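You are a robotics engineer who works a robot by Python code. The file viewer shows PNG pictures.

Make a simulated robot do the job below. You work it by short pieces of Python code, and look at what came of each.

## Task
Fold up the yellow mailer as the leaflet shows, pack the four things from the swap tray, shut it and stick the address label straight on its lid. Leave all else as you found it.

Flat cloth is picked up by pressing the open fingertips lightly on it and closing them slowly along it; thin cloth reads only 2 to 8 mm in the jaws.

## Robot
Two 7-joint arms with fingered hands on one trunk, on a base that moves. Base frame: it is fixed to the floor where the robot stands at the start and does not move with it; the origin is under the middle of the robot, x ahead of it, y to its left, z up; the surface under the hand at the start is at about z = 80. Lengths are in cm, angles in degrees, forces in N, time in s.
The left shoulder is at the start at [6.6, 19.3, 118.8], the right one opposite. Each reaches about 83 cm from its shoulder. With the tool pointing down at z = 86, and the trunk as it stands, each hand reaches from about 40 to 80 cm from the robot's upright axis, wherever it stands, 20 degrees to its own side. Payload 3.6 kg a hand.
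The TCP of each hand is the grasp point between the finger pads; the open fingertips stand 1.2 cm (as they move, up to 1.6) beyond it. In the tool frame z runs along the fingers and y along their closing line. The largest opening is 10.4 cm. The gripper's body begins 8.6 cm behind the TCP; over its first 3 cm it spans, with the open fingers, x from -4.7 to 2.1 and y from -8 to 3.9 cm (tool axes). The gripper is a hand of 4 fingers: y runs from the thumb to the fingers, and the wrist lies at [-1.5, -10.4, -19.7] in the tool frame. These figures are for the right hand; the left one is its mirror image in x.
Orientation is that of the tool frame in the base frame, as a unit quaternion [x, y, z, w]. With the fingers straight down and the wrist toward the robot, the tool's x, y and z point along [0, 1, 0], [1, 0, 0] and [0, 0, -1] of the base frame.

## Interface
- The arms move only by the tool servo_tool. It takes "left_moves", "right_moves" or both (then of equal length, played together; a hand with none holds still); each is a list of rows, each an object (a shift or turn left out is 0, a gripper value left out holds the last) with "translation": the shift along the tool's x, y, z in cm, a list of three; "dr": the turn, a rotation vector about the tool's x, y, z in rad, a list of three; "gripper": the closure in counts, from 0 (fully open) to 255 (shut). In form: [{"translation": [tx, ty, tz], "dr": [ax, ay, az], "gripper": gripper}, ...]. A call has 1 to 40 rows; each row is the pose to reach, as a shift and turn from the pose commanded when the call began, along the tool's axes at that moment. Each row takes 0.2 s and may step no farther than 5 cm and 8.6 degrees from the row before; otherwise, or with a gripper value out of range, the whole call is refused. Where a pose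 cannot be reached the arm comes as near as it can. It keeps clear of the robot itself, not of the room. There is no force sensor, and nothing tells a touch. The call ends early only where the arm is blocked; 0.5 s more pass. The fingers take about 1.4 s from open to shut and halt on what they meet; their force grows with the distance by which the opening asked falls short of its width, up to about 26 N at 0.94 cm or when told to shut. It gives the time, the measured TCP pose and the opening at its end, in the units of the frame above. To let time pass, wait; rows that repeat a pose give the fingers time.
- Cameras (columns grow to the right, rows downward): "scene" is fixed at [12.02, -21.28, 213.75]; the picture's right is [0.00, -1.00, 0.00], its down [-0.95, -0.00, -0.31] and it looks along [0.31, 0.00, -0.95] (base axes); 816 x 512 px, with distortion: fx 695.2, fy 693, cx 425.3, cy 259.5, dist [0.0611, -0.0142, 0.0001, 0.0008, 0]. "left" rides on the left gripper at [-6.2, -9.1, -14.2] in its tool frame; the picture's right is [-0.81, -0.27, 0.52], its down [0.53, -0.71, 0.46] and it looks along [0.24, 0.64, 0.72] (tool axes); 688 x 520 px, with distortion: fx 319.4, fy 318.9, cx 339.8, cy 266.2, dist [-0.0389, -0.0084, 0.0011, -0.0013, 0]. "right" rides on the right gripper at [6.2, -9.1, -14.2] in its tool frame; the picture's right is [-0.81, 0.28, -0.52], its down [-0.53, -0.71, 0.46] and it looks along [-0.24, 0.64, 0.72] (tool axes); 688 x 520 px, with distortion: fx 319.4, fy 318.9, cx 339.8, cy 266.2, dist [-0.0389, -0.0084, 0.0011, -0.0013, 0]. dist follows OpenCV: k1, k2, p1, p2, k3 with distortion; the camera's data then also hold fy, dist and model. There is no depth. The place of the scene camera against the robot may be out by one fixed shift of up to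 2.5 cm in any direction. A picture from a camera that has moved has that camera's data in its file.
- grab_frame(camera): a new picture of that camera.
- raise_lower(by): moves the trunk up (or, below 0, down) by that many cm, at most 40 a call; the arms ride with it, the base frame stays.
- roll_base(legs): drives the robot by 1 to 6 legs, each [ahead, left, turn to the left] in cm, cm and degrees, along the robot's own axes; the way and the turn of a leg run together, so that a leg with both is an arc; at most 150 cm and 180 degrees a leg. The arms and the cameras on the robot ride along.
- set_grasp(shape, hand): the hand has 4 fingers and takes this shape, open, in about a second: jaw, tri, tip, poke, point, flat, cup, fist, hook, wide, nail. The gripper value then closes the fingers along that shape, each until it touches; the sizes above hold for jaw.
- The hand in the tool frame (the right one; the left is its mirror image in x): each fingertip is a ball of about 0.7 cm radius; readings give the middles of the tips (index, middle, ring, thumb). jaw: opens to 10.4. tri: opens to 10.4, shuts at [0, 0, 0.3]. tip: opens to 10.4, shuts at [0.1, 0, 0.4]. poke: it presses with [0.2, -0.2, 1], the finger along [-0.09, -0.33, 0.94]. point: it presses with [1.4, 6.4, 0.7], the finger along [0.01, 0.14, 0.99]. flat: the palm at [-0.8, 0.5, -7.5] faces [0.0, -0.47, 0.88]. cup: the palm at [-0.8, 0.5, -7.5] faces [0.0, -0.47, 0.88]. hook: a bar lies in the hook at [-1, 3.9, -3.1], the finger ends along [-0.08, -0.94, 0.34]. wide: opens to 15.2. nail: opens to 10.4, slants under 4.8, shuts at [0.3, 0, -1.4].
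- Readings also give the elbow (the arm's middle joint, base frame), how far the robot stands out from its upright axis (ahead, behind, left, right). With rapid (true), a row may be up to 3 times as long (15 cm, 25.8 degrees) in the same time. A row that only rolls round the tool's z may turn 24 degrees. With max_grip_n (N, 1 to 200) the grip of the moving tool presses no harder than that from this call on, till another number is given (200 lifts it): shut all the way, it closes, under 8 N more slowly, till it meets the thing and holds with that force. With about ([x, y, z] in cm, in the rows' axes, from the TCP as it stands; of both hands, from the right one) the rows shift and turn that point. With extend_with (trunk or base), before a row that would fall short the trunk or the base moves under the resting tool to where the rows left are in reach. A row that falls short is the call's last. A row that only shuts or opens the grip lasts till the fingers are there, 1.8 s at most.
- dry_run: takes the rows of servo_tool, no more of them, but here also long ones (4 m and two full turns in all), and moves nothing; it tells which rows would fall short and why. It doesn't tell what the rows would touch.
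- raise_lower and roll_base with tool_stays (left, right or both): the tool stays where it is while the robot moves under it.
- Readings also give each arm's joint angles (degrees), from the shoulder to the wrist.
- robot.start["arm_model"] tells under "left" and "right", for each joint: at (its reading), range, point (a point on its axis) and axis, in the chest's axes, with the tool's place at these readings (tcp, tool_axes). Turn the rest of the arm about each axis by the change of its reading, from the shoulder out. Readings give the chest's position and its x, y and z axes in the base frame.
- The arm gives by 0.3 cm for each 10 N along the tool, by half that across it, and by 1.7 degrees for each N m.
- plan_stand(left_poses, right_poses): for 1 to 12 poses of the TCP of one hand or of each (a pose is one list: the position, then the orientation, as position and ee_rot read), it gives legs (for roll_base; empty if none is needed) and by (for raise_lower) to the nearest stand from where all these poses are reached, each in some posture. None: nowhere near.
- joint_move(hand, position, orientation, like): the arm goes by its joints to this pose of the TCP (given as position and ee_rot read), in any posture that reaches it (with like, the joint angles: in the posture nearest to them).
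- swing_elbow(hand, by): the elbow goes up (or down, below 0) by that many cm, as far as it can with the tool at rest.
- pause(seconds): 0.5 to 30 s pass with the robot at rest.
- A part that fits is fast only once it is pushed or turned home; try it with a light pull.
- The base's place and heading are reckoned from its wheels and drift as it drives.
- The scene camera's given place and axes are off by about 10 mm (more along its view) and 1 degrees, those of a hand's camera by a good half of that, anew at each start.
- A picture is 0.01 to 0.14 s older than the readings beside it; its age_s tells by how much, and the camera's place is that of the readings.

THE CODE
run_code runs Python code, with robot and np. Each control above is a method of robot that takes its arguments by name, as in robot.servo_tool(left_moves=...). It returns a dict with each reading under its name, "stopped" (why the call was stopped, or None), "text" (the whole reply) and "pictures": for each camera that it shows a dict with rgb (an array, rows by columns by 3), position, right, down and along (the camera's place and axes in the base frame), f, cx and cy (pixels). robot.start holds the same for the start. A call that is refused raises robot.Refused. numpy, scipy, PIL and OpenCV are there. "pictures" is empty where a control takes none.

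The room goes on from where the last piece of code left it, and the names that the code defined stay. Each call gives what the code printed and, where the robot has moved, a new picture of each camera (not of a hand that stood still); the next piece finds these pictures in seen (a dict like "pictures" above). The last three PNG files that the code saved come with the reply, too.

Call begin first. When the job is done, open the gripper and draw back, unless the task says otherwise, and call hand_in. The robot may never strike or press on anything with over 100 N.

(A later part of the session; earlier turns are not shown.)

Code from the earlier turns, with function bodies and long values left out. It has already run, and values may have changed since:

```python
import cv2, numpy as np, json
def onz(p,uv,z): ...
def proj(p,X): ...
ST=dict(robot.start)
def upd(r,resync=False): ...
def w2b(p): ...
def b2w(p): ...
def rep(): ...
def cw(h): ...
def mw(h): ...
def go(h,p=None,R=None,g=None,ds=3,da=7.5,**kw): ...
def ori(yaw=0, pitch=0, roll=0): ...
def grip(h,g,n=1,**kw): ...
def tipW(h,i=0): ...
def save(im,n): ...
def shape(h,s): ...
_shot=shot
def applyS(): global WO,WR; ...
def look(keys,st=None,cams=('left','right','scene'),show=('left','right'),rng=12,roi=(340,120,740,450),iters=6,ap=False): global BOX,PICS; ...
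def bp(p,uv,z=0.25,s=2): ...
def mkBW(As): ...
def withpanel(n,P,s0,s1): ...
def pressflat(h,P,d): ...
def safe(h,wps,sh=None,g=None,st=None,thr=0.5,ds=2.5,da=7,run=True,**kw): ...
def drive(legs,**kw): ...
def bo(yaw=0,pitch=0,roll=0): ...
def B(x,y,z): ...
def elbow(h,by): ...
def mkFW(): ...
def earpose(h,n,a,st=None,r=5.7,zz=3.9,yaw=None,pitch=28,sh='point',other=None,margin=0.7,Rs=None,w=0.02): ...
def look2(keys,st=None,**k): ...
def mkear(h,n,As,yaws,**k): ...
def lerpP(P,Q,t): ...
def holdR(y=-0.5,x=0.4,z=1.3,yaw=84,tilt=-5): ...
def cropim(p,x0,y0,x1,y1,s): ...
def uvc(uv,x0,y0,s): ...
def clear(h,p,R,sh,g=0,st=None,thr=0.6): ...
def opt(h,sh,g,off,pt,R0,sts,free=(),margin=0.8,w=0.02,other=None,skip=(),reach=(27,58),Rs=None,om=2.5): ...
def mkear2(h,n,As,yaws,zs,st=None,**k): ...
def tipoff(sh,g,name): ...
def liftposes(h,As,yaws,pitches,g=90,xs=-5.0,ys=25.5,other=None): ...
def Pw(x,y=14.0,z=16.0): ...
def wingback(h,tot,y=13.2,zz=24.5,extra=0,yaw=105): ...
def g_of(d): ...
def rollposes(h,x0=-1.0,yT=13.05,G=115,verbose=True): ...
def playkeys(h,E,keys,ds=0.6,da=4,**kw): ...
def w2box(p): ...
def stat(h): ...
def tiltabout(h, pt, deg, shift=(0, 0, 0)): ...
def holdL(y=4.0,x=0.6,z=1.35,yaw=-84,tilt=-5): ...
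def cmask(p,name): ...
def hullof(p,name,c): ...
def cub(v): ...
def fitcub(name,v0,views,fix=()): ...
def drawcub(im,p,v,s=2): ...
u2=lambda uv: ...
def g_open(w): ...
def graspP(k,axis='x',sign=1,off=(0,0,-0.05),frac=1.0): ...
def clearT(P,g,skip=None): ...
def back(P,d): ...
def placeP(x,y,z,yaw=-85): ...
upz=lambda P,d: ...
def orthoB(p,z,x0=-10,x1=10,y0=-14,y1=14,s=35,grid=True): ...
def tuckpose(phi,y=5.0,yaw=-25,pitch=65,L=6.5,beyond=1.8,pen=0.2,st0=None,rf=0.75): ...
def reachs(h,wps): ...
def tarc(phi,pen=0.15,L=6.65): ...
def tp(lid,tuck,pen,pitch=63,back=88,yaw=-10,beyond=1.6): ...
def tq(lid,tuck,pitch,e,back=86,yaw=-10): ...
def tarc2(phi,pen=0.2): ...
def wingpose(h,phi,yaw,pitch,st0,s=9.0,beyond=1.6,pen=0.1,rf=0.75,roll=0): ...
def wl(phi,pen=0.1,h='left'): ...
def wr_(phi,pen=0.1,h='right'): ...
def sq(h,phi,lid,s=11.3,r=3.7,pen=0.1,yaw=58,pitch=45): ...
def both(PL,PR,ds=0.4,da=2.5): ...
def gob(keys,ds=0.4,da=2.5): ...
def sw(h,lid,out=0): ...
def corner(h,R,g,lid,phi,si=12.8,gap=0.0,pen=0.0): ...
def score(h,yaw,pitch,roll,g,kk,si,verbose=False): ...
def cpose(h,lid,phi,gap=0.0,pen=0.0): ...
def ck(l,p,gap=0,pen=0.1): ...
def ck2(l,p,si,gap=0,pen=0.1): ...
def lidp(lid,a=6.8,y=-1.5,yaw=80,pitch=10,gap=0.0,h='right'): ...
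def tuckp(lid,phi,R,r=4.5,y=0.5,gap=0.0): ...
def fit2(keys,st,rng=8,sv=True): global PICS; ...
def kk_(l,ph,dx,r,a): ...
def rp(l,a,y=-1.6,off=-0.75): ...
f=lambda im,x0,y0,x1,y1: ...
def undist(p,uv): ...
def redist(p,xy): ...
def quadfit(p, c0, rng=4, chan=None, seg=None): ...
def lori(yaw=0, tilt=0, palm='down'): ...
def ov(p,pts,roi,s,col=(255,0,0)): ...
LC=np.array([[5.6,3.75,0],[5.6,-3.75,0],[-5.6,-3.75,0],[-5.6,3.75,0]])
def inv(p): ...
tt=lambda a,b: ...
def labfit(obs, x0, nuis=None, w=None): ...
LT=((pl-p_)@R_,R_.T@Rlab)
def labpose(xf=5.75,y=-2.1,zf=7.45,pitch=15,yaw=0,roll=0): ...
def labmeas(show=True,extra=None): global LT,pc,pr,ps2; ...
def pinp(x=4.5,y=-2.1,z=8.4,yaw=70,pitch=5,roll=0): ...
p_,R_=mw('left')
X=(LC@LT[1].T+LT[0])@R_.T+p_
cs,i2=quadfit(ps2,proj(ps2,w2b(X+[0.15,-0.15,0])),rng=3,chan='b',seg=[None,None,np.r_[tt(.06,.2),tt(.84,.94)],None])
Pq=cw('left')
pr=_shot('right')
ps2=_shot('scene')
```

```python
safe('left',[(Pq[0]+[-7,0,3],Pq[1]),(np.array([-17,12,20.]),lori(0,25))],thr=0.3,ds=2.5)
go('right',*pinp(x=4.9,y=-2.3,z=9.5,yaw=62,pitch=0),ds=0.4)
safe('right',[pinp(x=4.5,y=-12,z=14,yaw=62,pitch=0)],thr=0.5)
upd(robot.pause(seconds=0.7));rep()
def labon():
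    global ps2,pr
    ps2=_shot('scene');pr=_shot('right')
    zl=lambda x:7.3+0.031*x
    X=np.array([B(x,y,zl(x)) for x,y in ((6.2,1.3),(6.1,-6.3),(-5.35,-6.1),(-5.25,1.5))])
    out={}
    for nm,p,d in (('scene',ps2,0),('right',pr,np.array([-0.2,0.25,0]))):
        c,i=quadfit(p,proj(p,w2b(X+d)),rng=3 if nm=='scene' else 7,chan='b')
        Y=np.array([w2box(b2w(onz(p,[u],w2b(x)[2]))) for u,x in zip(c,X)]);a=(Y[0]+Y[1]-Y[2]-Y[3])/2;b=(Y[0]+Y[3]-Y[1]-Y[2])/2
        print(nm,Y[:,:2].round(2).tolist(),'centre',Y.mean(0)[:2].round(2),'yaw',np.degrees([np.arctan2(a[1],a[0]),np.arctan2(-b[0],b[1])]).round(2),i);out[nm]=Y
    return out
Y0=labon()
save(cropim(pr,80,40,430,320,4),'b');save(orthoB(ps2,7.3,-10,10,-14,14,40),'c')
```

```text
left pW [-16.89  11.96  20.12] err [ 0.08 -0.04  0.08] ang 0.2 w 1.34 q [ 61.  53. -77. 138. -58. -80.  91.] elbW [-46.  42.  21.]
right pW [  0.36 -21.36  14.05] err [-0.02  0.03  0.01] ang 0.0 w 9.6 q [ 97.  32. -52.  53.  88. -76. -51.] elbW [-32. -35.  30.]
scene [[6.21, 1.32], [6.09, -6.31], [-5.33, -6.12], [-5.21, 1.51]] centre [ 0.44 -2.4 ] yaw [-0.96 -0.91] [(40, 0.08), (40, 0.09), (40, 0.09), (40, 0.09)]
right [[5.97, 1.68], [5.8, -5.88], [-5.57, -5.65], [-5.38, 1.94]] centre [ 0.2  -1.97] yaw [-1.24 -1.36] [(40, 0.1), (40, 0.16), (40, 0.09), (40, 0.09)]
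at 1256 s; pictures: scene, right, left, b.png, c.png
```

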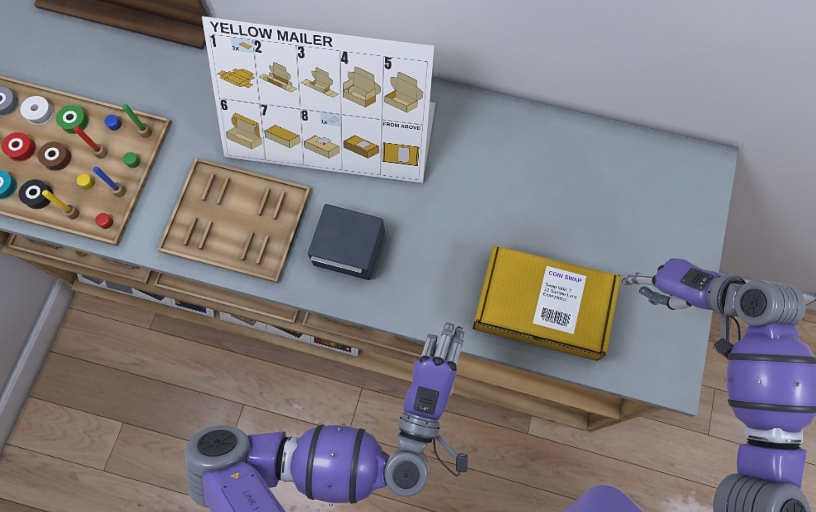

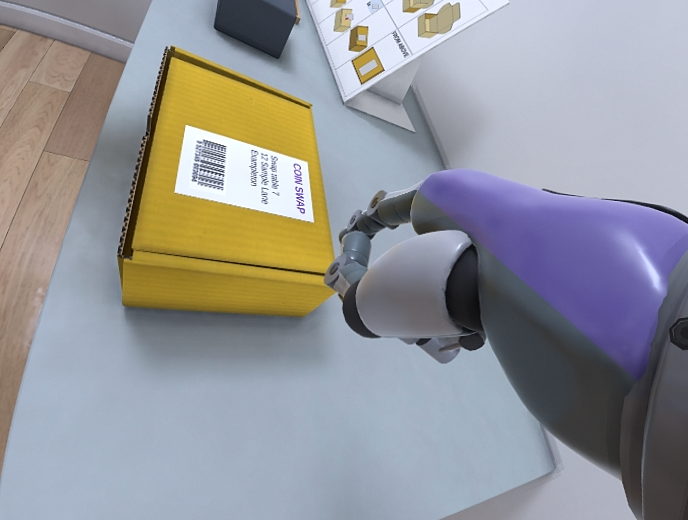

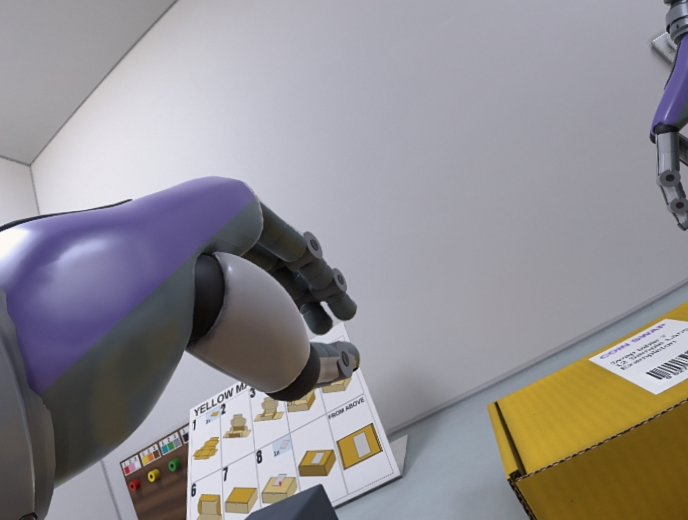

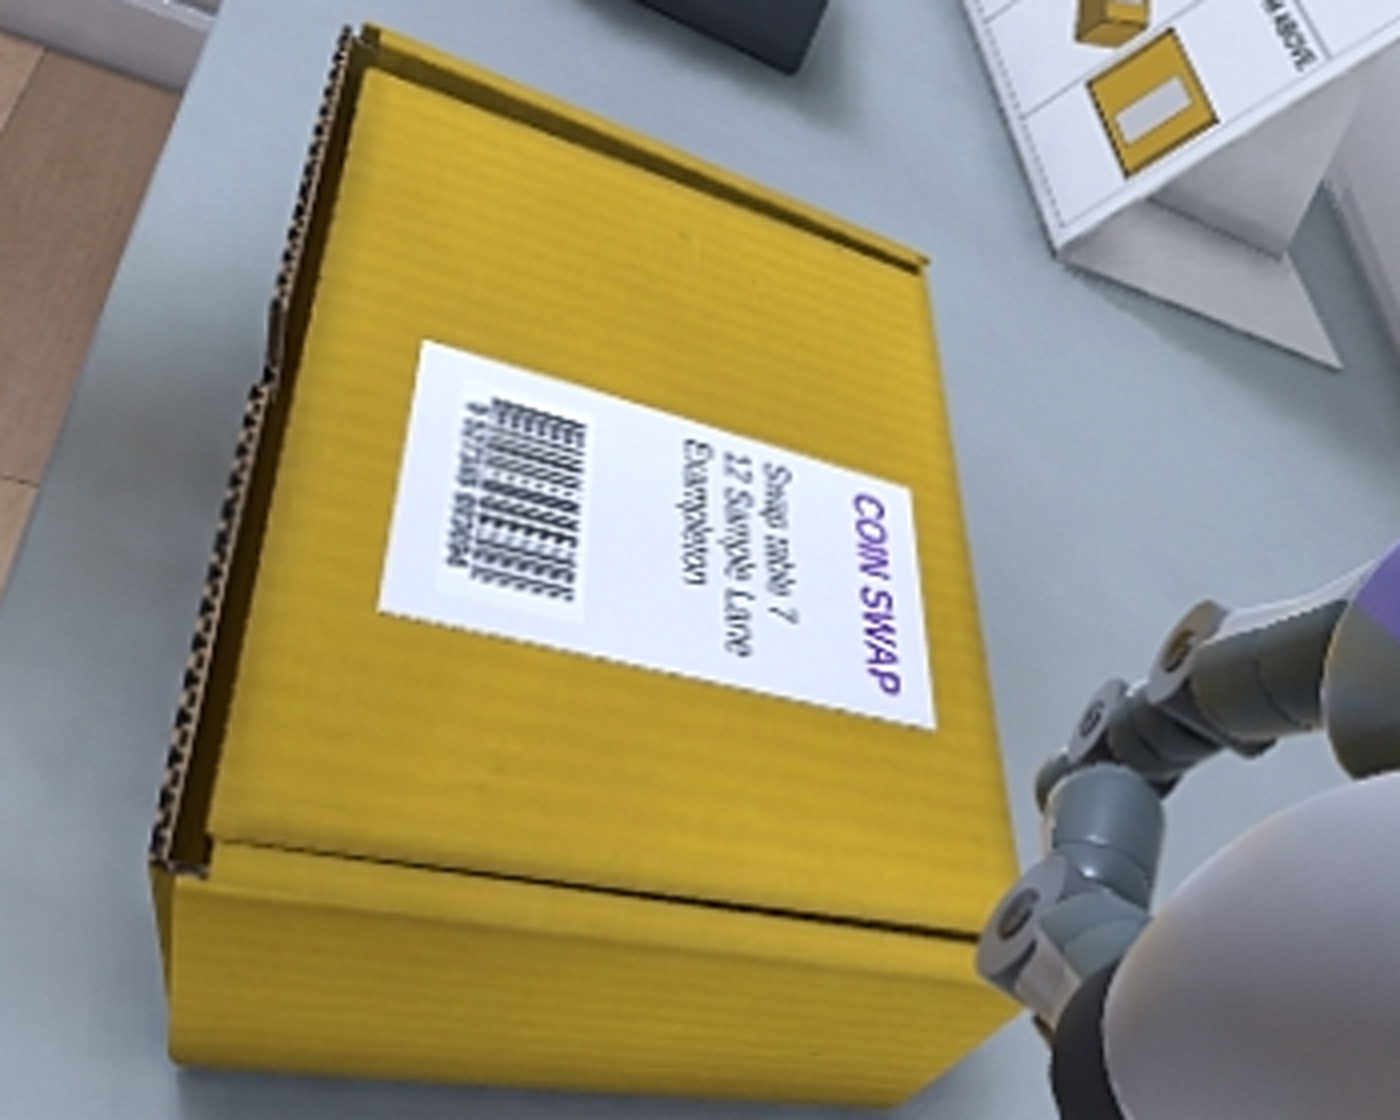

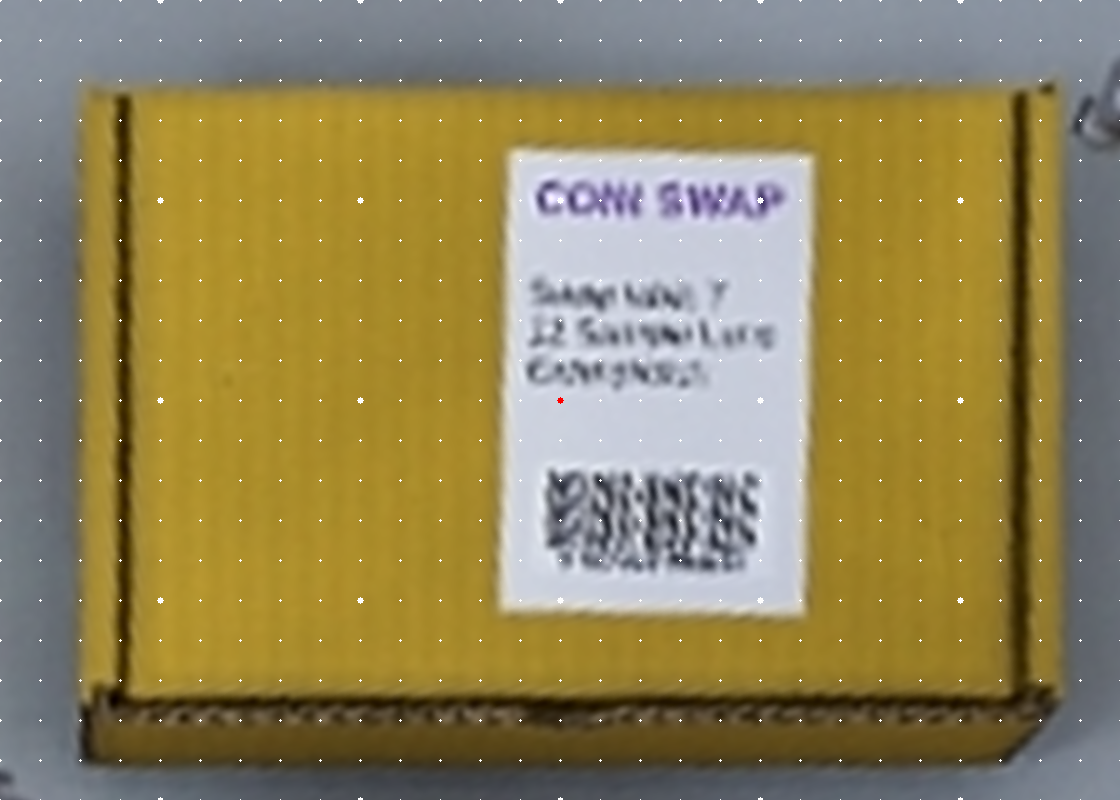

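```python
def dab(x,y,errmax=0.2):
    zc=7.9+0.047*(x+1.1);kw=dict(yaw=62,pitch=-3)
    go('right',*pinp(x,y,zc+0.9,**kw),ds=1.5)
    go('right',*pinp(x,y,zc+0.0,**kw),ds=0.3)
    for k in range(1,6):
        go('right',*pinp(x,y,zc-0.12*k,**kw),ds=0.2)
        e=mw('right')[0][2]-cw('right')[0][2]
        if e>errmax and k>=2: break
    upd(robot.pause(seconds=0.8))
    print((x,y),'k',k,'err',(mw('right')[0]-cw('right')[0]).round(2),'tip',w2box(tipW('right')).round(2))
    go('right',*pinp(x,y,zc+0.9,**kw),ds=0.4)
safe('right',[pinp(4.6,-2.1,10.5,yaw=62,pitch=-3)],thr=0.5)
for x in (4.6,2.4,0.2,-2.0,-4.3): dab(x,-2.05)
safe('right',[pinp(-2,-4,11,yaw=62,pitch=0),pinp(x=4.5,y=-12,z=14,yaw=62,pitch=0)],thr=0.3)
upd(robot.pause(seconds=0.7));Y1=labon()
save(cropim(pr,80,40,430,320,4),'b');save(orthoB(ps2,7.3,-10,10,-14,14,40),'c')
```

```text
(4.6, -2.05) k 2 err [0.01 0.1  0.14] tip [ 4.54 -1.92  8.17]
(2.4, -2.05) k 2 err [0.04 0.13 0.29] tip [ 2.35 -1.91  8.15]
(0.2, -2.05) k 2 err [ 0.14 -0.    0.11] tip [ 0.37 -1.96  7.96]
(-2.0, -2.05) k 2 err [0.06 0.01 0.28] tip [-1.93 -2.11  8.01]
(-4.3, -2.05) k 2 err [0.19 0.16 0.24] tip [-4.21 -1.9   7.83]
scene [[6.21, 1.33], [6.09, -6.31], [-5.33, -6.12], [-5.2, 1.51]] centre [ 0.44 -2.4 ] yaw [-0.93 -0.93] [(40, 0.09), (40, 0.09), (40, 0.09), (40, 0.09)]
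right [[6.09, 1.52], [5.93, -6.01], [-5.41, -5.72], [-5.21, 1.83]] centre [ 0.35 -2.09] yaw [-1.48 -1.4 ] [(40, 0.1), (40, 0.12), (40, 0.11), (40, 0.08)]
at 1283 s; pictures: scene, b.png, c.png
```

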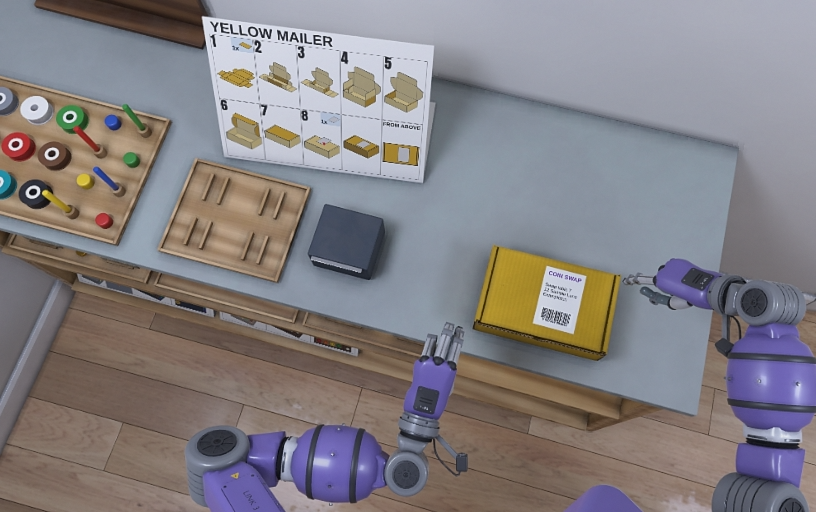

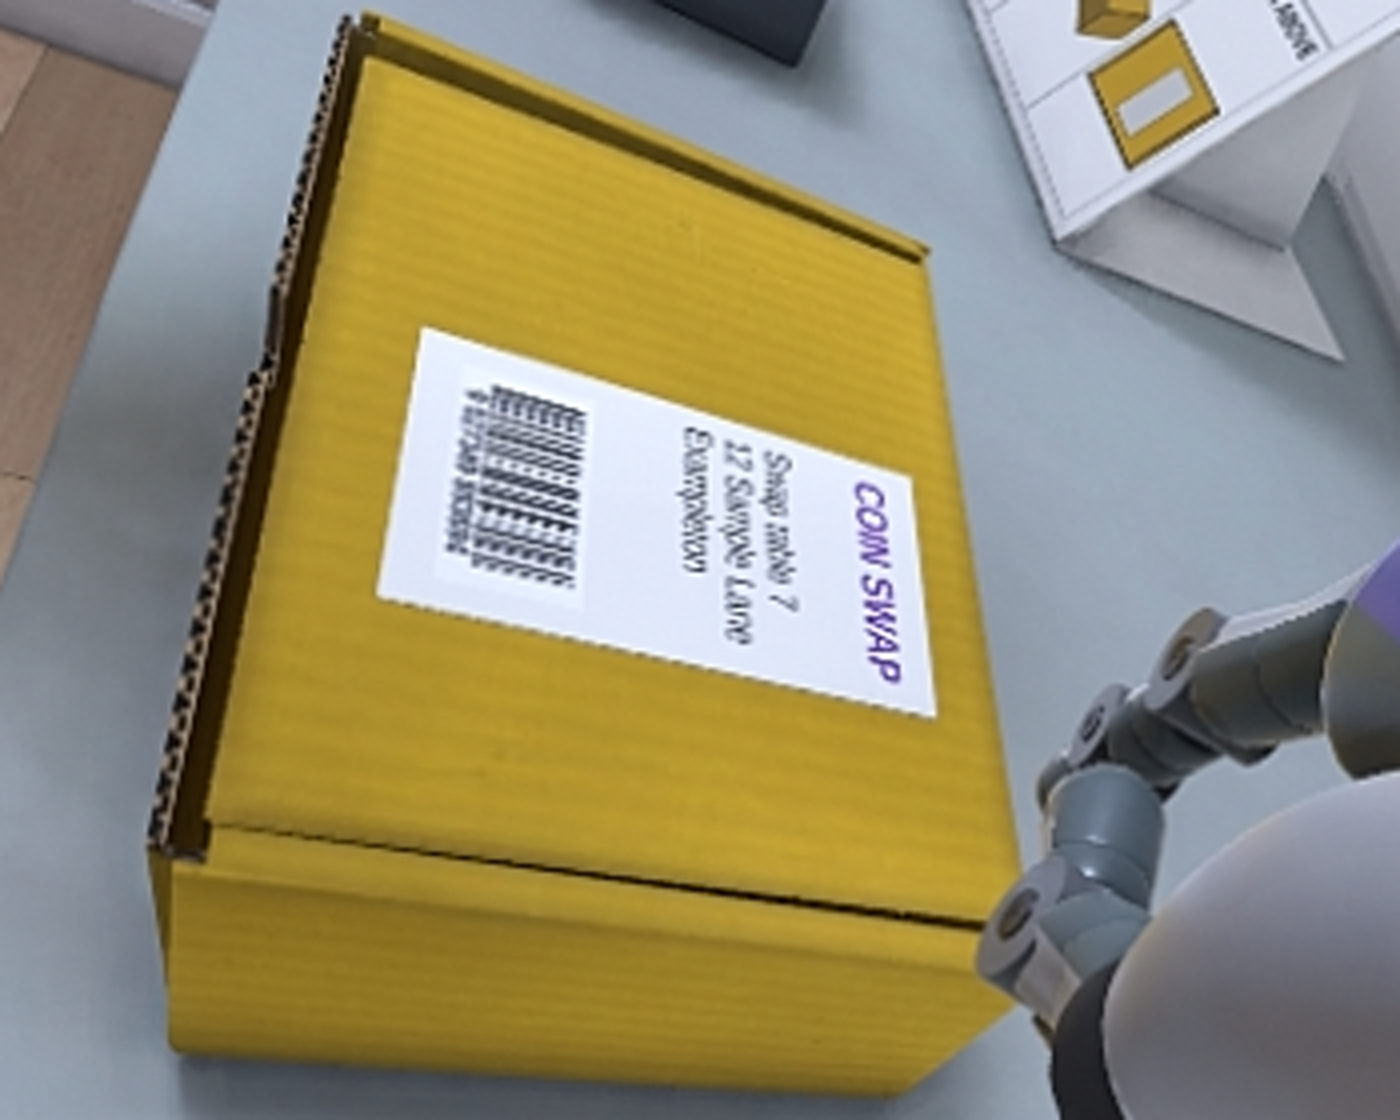

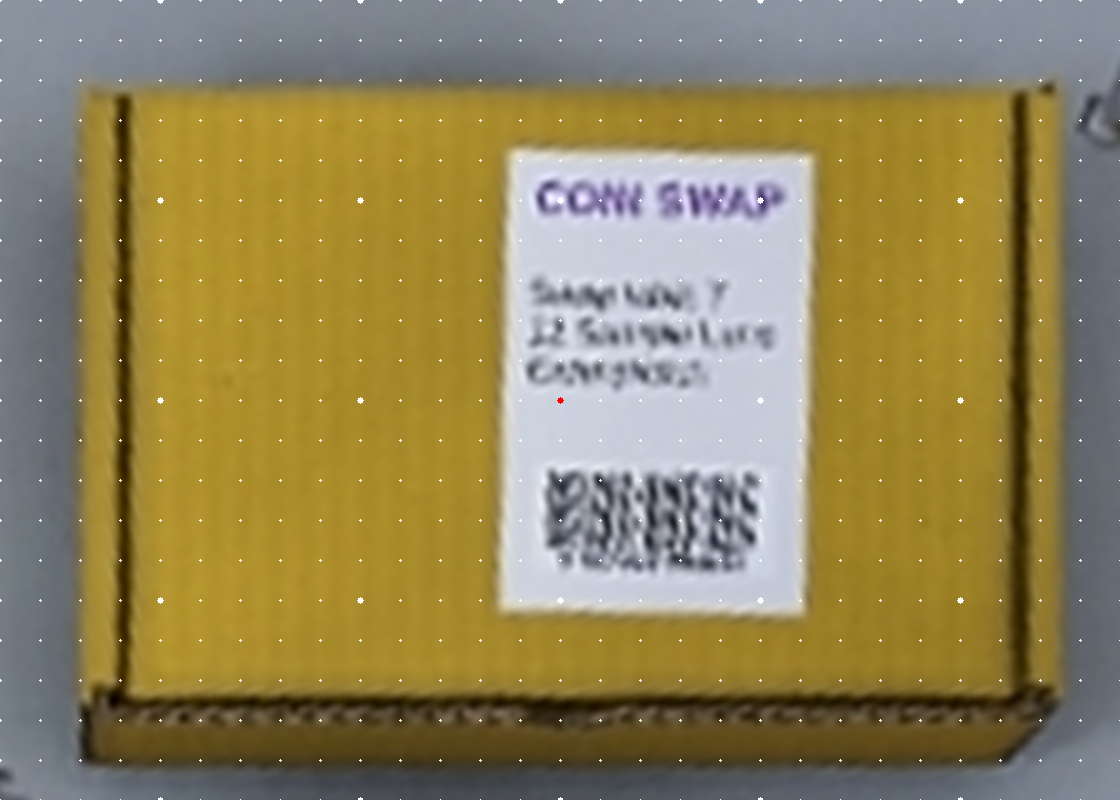

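```python
def dab(x,y,depth=0.36):
    zc=7.95+0.04*(x+1.1);kw=dict(yaw=62,pitch=-3)
    go('right',*pinp(x,y,zc+0.9,**kw),ds=1.5)
    go('right',*pinp(x,y,zc+0.1,**kw),ds=0.3)
    go('right',*pinp(x,y,zc-depth,**kw),ds=0.12)
    upd(robot.pause(seconds=0.8))
    print((x,y),'err',(mw('right')[0]-cw('right')[0]).round(2),'tip',w2box(tipW('right')).round(2))
    go('right',*pinp(x,y,zc+0.9,**kw),ds=0.4)
safe('right',[pinp(4.6,-4.6,10.5,yaw=62,pitch=-3)],thr=0.5)
for x,y in ((4.7,-4.7),(4.7,-2.1),(4.7,0.5),(1.7,0.5),(1.7,-4.7),(0.2,-2.1),(-1.3,-4.6),(-1.3,0.6),(-4.2,0.7),(-4.2,-4.5),(-4.2,-1.9)): dab(x,y)
kw=dict(yaw=62,pitch=-3)
go('right',*pinp(-4.2,-1.9,7.72,**kw),ds=0.2);t0=w2box(tipW('right'))
go('right',*pinp(-4.2,-2.7,7.72,**kw),ds=0.1);t1=w2box(tipW('right'));print('rub',t0.round(2),t1.round(2),(mw('right')[0]-cw('right')[0]).round(2))
go('right',*pinp(-4.2,-2.7,9,**kw),ds=0.3)
safe('right',[pinp(-2,-4,11,yaw=62,pitch=0),pinp(x=4.5,y=-12,z=14,yaw=62,pitch=0)],thr=0.3)
upd(robot.pause(seconds=0.7));Y2=labon()
save(cropim(pr,80,40,430,320,4),'b');save(orthoB(ps2,7.3,-10,10,-14,14,40),'c')
```

```text
(4.7, -4.7) err [0.1  0.09 0.28] tip [ 4.72 -4.61  8.24]
(4.7, -2.1) err [0.1  0.13 0.27] tip [ 4.73 -2.01  8.08]
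(4.7, 0.5) err [-0.01  0.    0.29] tip [4.58 0.47 8.2 ]
(1.7, 0.5) err [ 0.1  -0.01  0.32] tip [1.74 0.53 8.13]
(1.7, -4.7) err [-0.08 -0.07  0.29] tip [ 1.66 -4.7   8.21]
(0.2, -2.1) err [0.04 0.01 0.3 ] tip [ 0.22 -2.09  7.97]
(-1.3, -4.6) err [ 0.08 -0.01  0.21] tip [-1.23 -4.61  7.8 ]
(-1.3, 0.6) err [0.09 0.14 0.42] tip [-1.29  0.62  8.07]
(-4.2, 0.7) err [-0.08  0.01  0.35] tip [-4.35  0.59  7.9 ]
(-4.2, -4.5) err [-0.06 -0.17  0.32] tip [-4.35 -4.78  7.87]
(-4.2, -1.9) err [-0.11  0.03  0.21] tip [-4.35 -1.82  7.76]
rub [-4.23 -1.86  7.91] [-4.27 -2.72  7.96] [-0.02 -0.07  0.2 ]
scene [[6.21, 1.33], [6.09, -6.3], [-5.33, -6.12], [-5.2, 1.52]] centre [ 0.44 -2.39] yaw [-0.94 -0.92] [(40, 0.09), (40, 0.09), (40, 0.09), (40, 0.1)]
right [[5.96, 1.42], [5.79, -6.11], [-5.54, -5.86], [-5.35, 1.71]] centre [ 0.21 -2.21] yaw [-1.36 -1.36] [(40, 0.1), (40, 0.12), (40, 0.09), (40, 0.09)]
at 1345 s; pictures: scene, right, b.png, c.png
```

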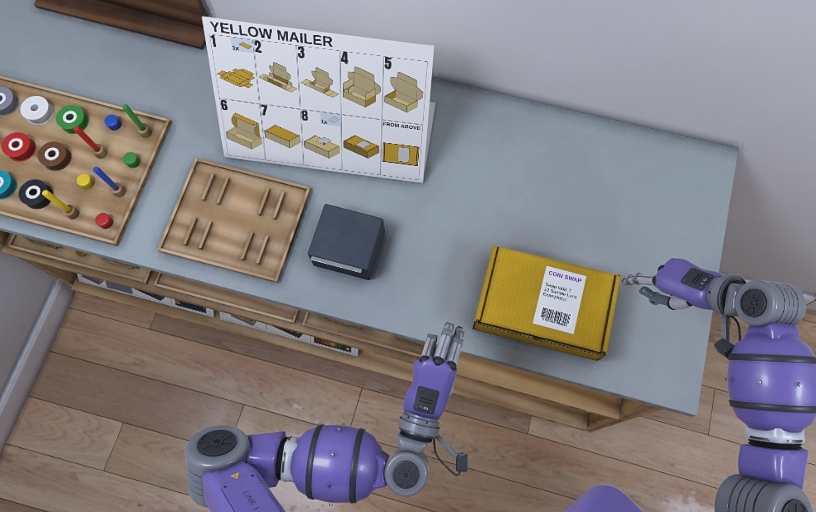

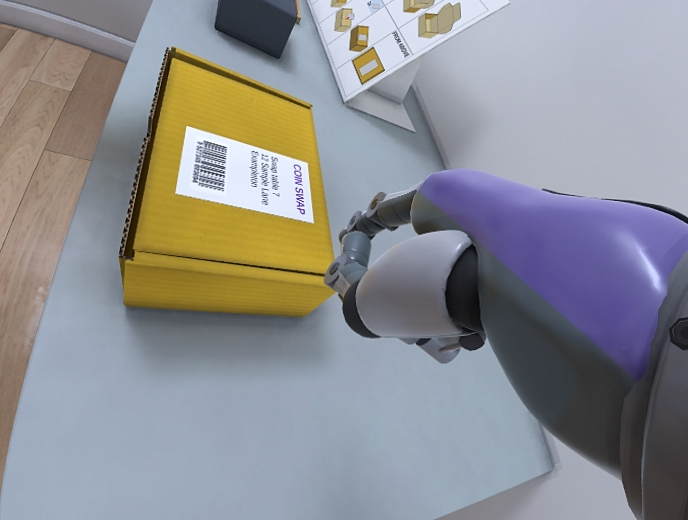

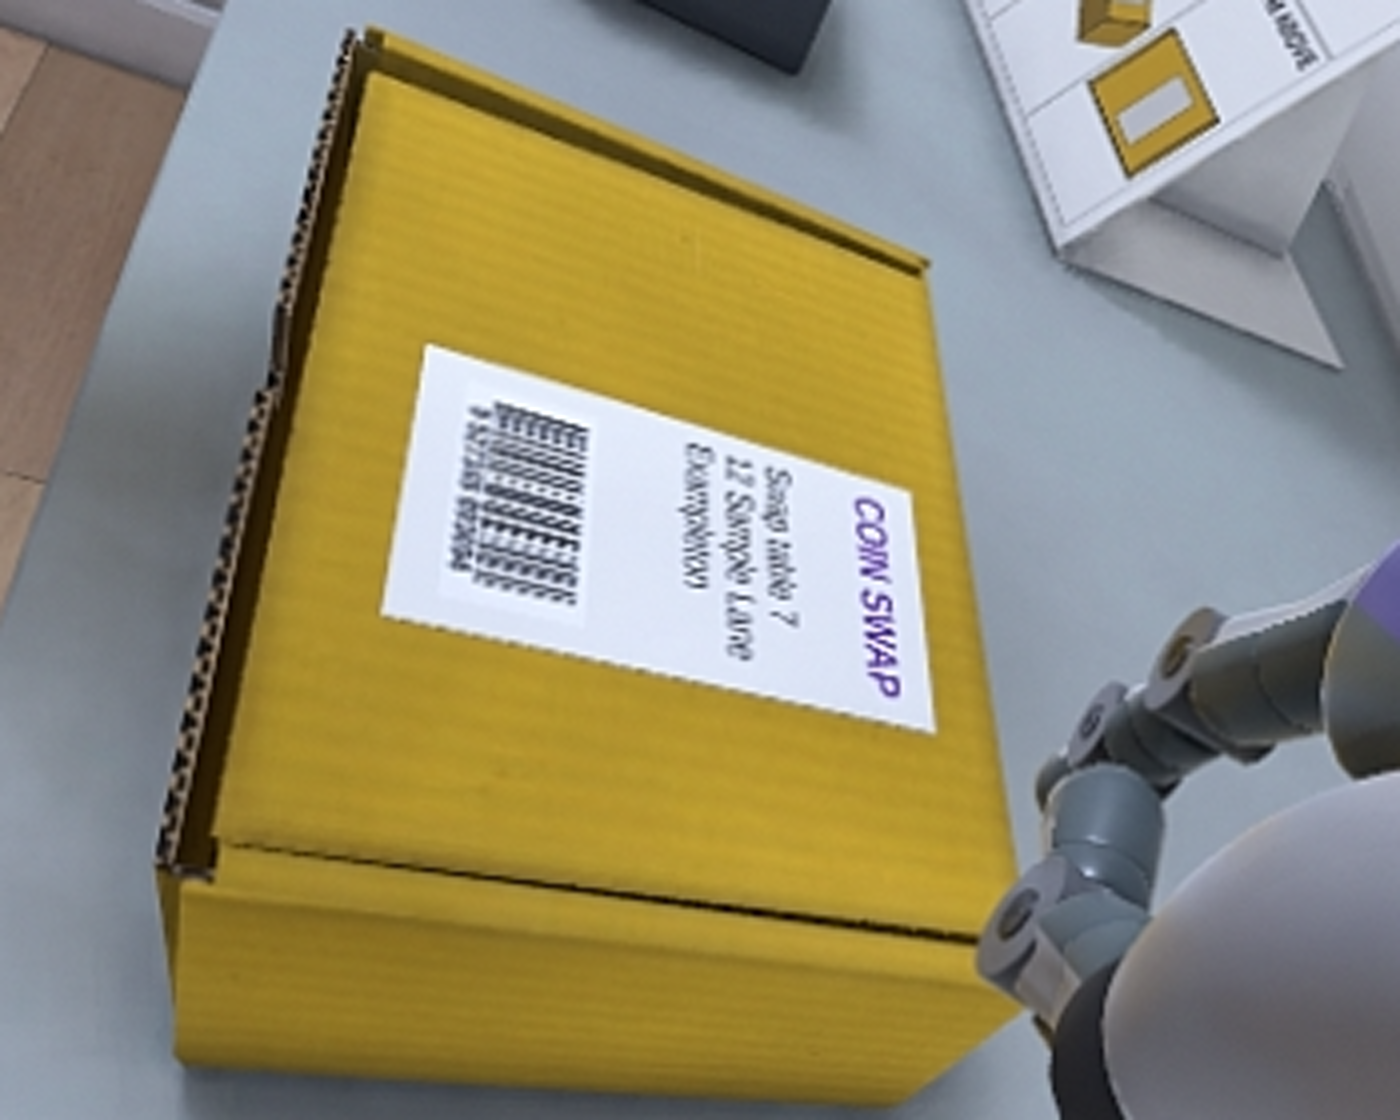

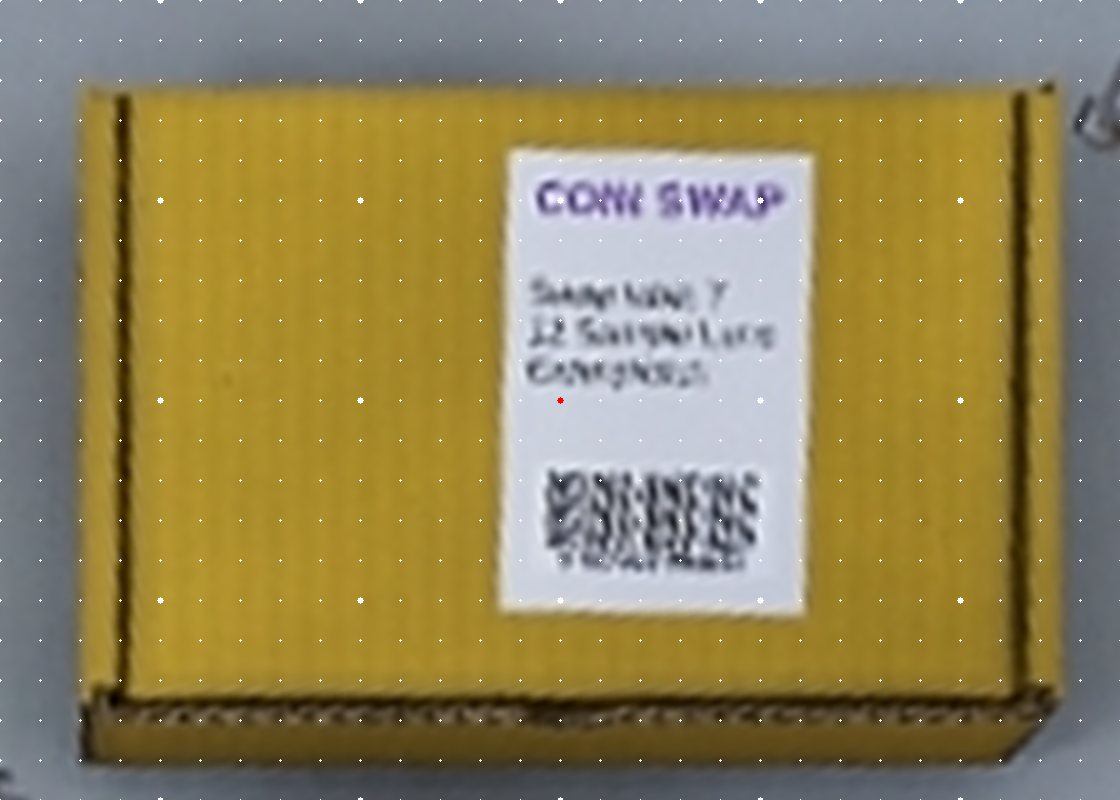

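```python
safe('right',[(np.array([-6,-27,25.]),ori(50,10))],thr=2)
safe('left',[(np.array([-10,20,25.]),ori(-10,35)),(np.array([-7,20,24.]),ori(-30,8))],thr=2)
shape('right','jaw');shape('left','jaw');grip('left',0,n=2);grip('right',0,n=2)
upd(robot.pause(seconds=15));rep()
pl_=_shot('left');Y3=None;ps2=_shot('scene');pr=_shot('right')
save(cropim(pl_,200,100,688,520,3),'a');save(cropim(ps2,0,0,816,512,2),'b');save(orthoB(ps2,7.3,-10,10,-14,14,40),'c')
```

```text
left pW [-7.   19.94 23.92] err [ 0.01 -0.04 -0.06] ang 0.2 w 10.34 q [109.  61. -71. 104.  79. -58.  13.] elbW [-40.  44.  36.]
right pW [ -6.1  -27.02  24.65] err [-0.09  0.01 -0.27] ang 0.1 w 10.18 q [ 93.  56. -43.  85.  95. -72. -29.] elbW [-40. -45.  31.]
at 1368 s; pictures: scene, right, left, a.png, b.png, c.png
```

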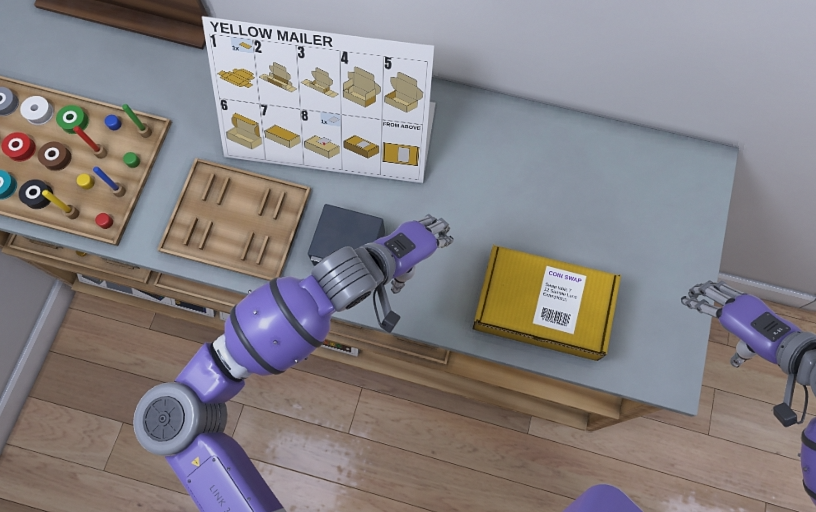

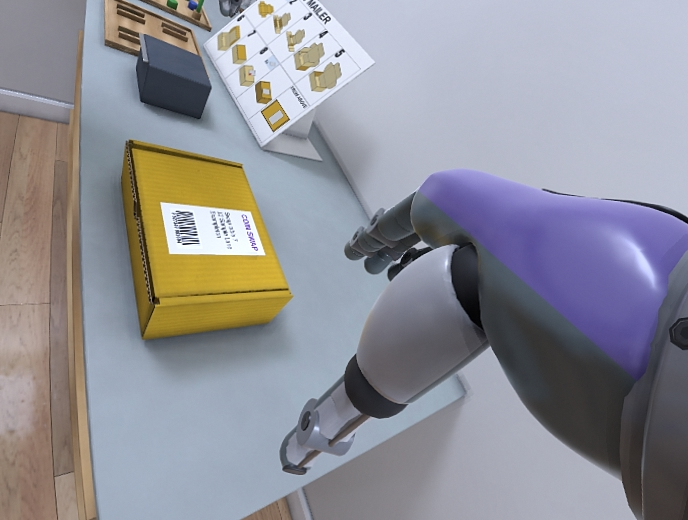

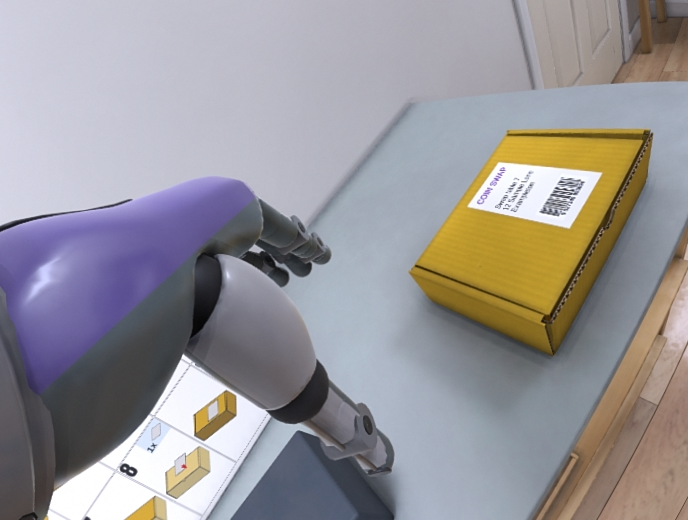

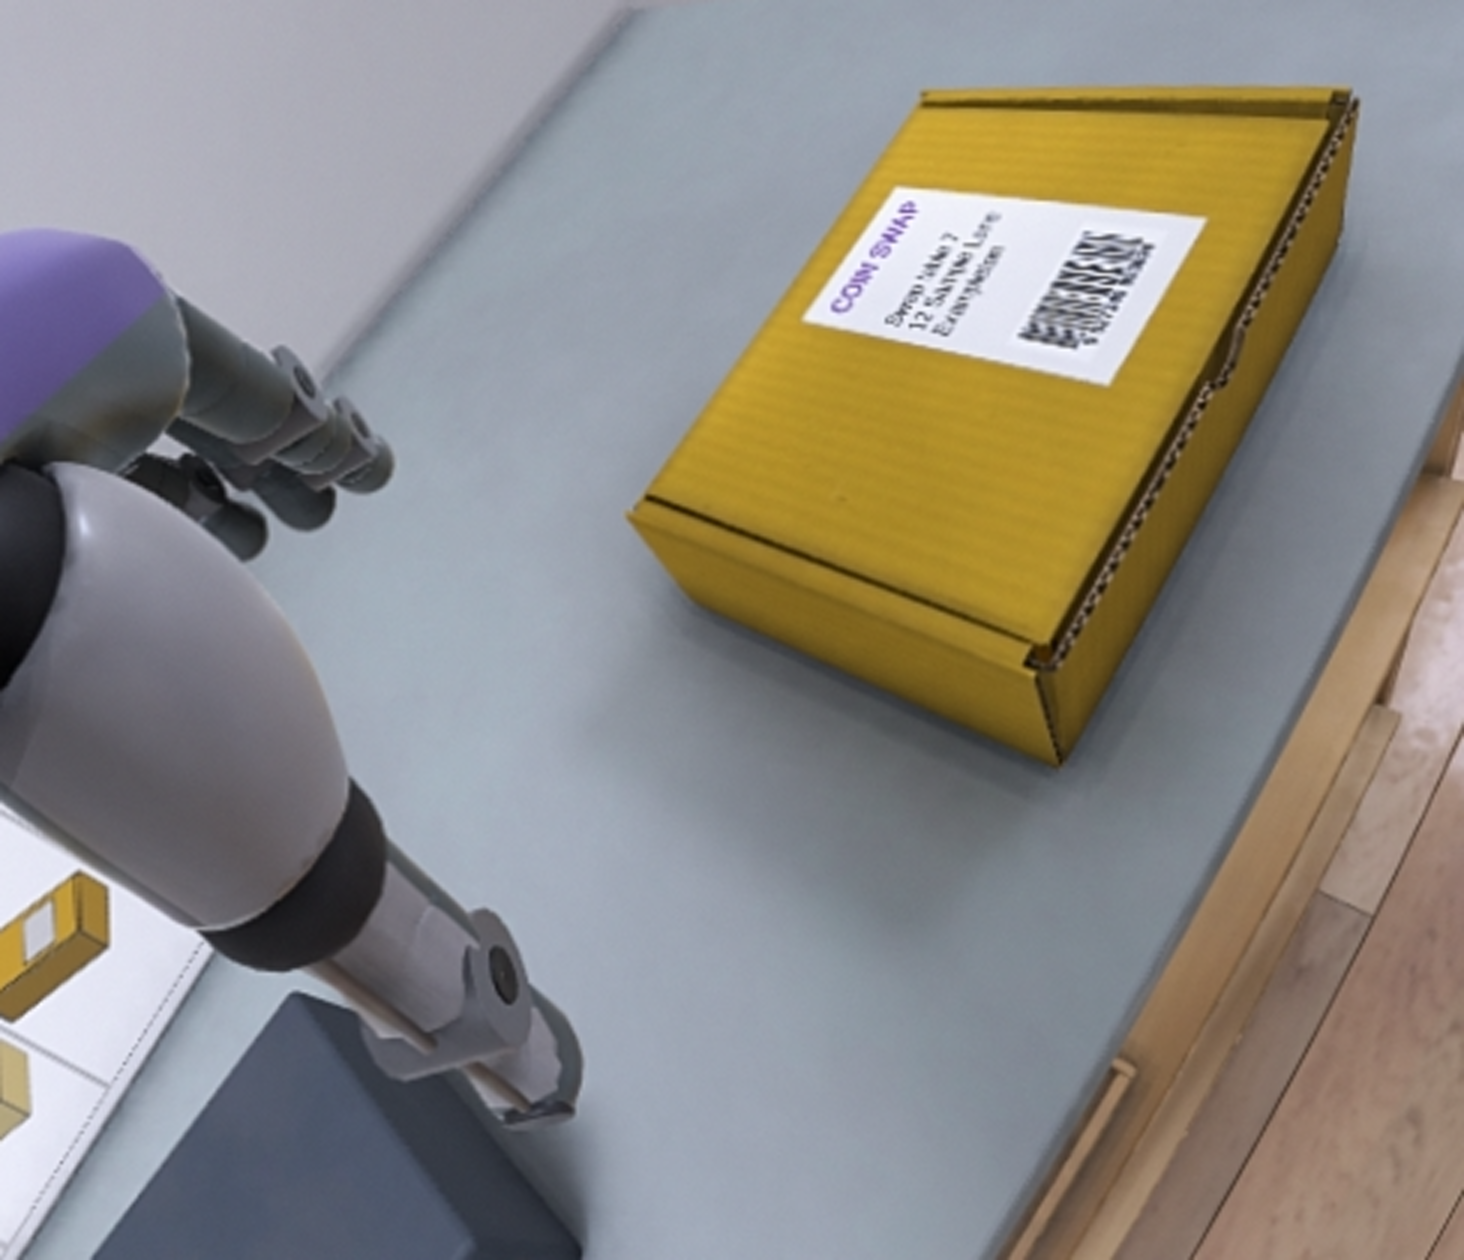

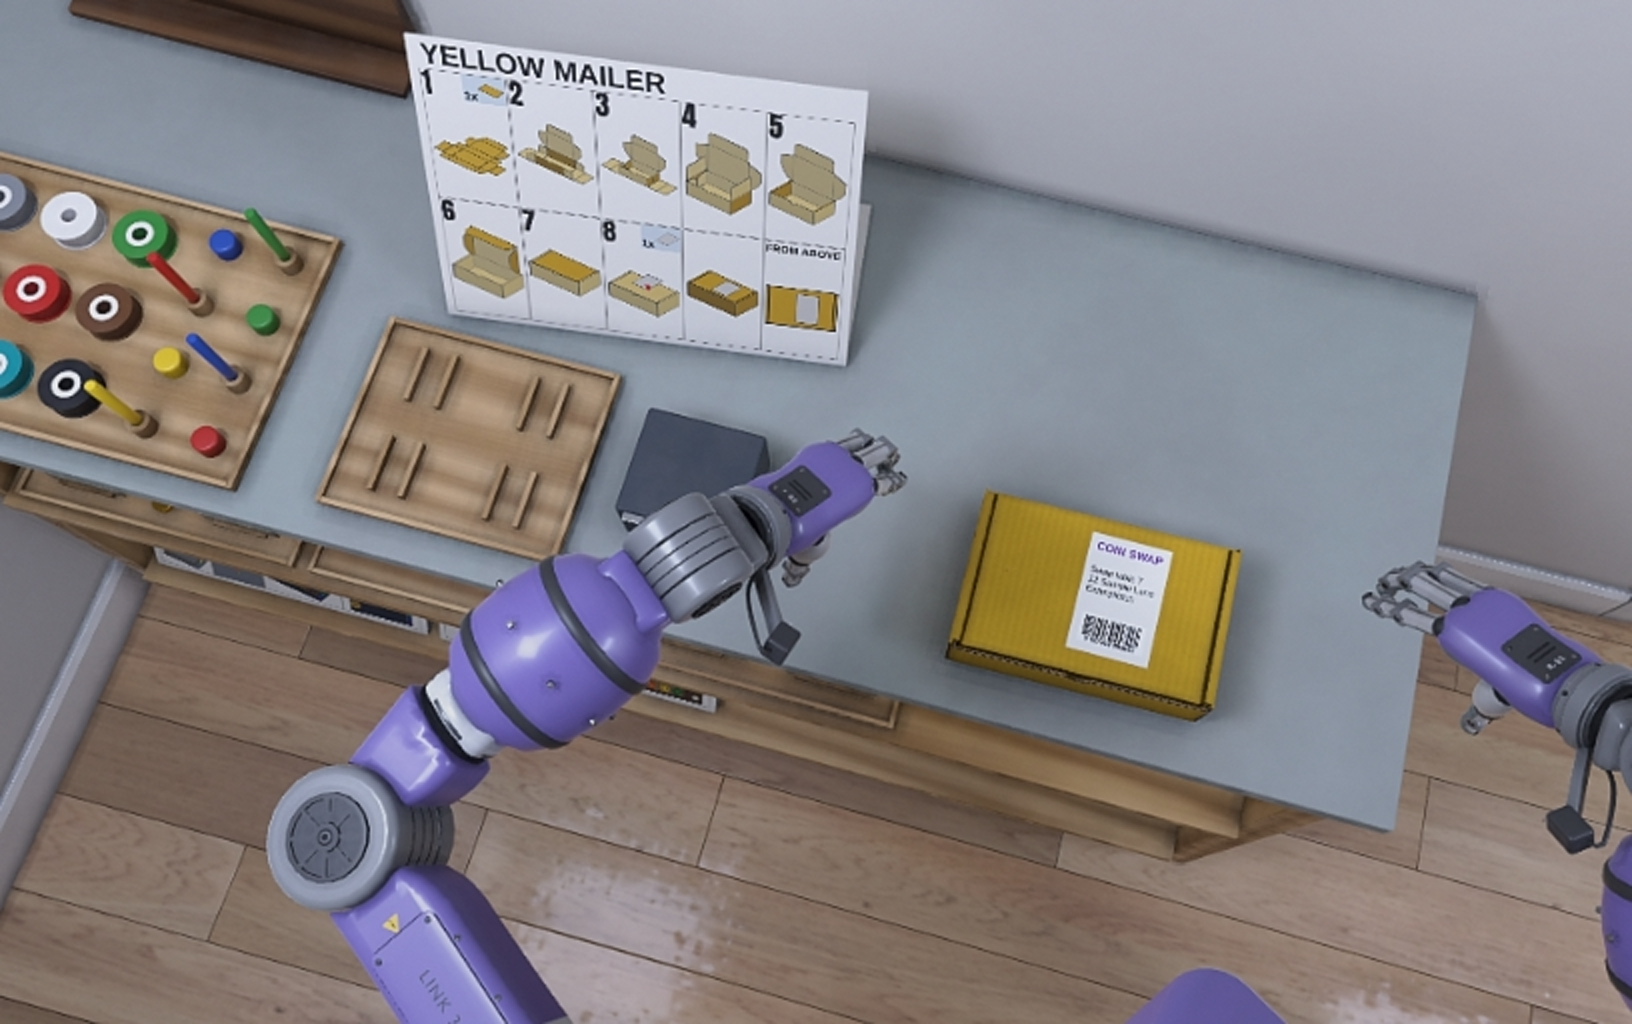

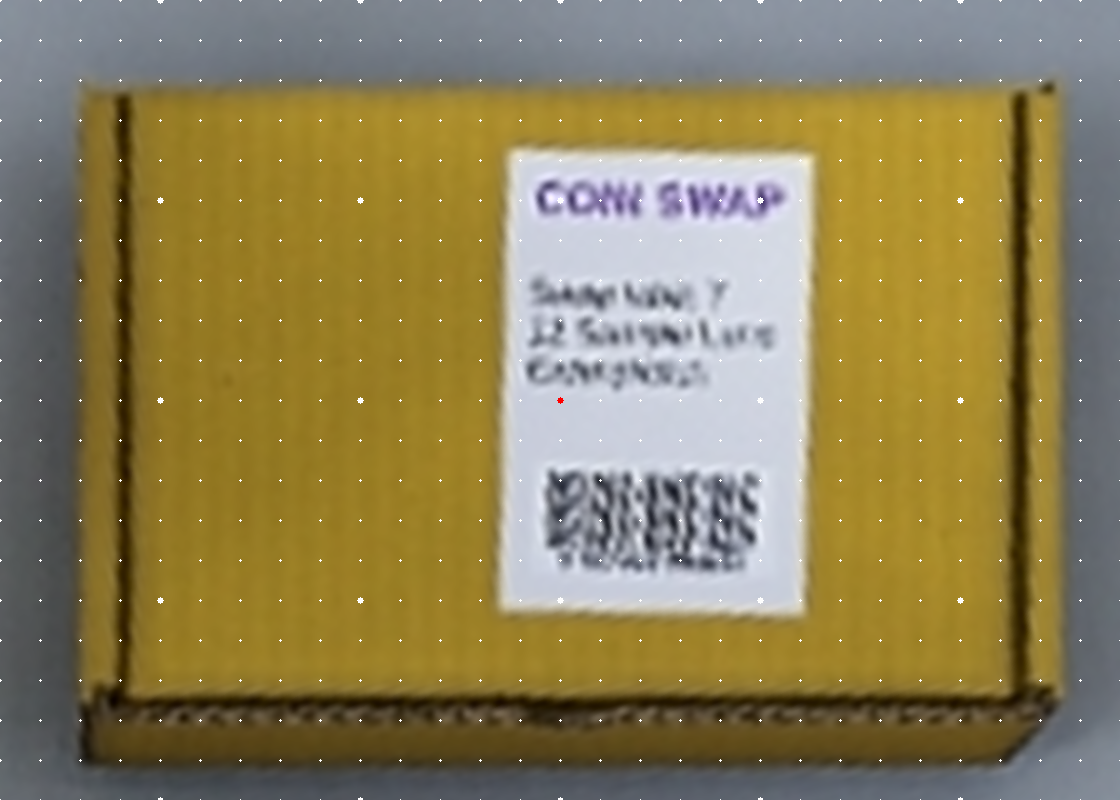

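Request:
hand_in()

```text
Handed in.
```

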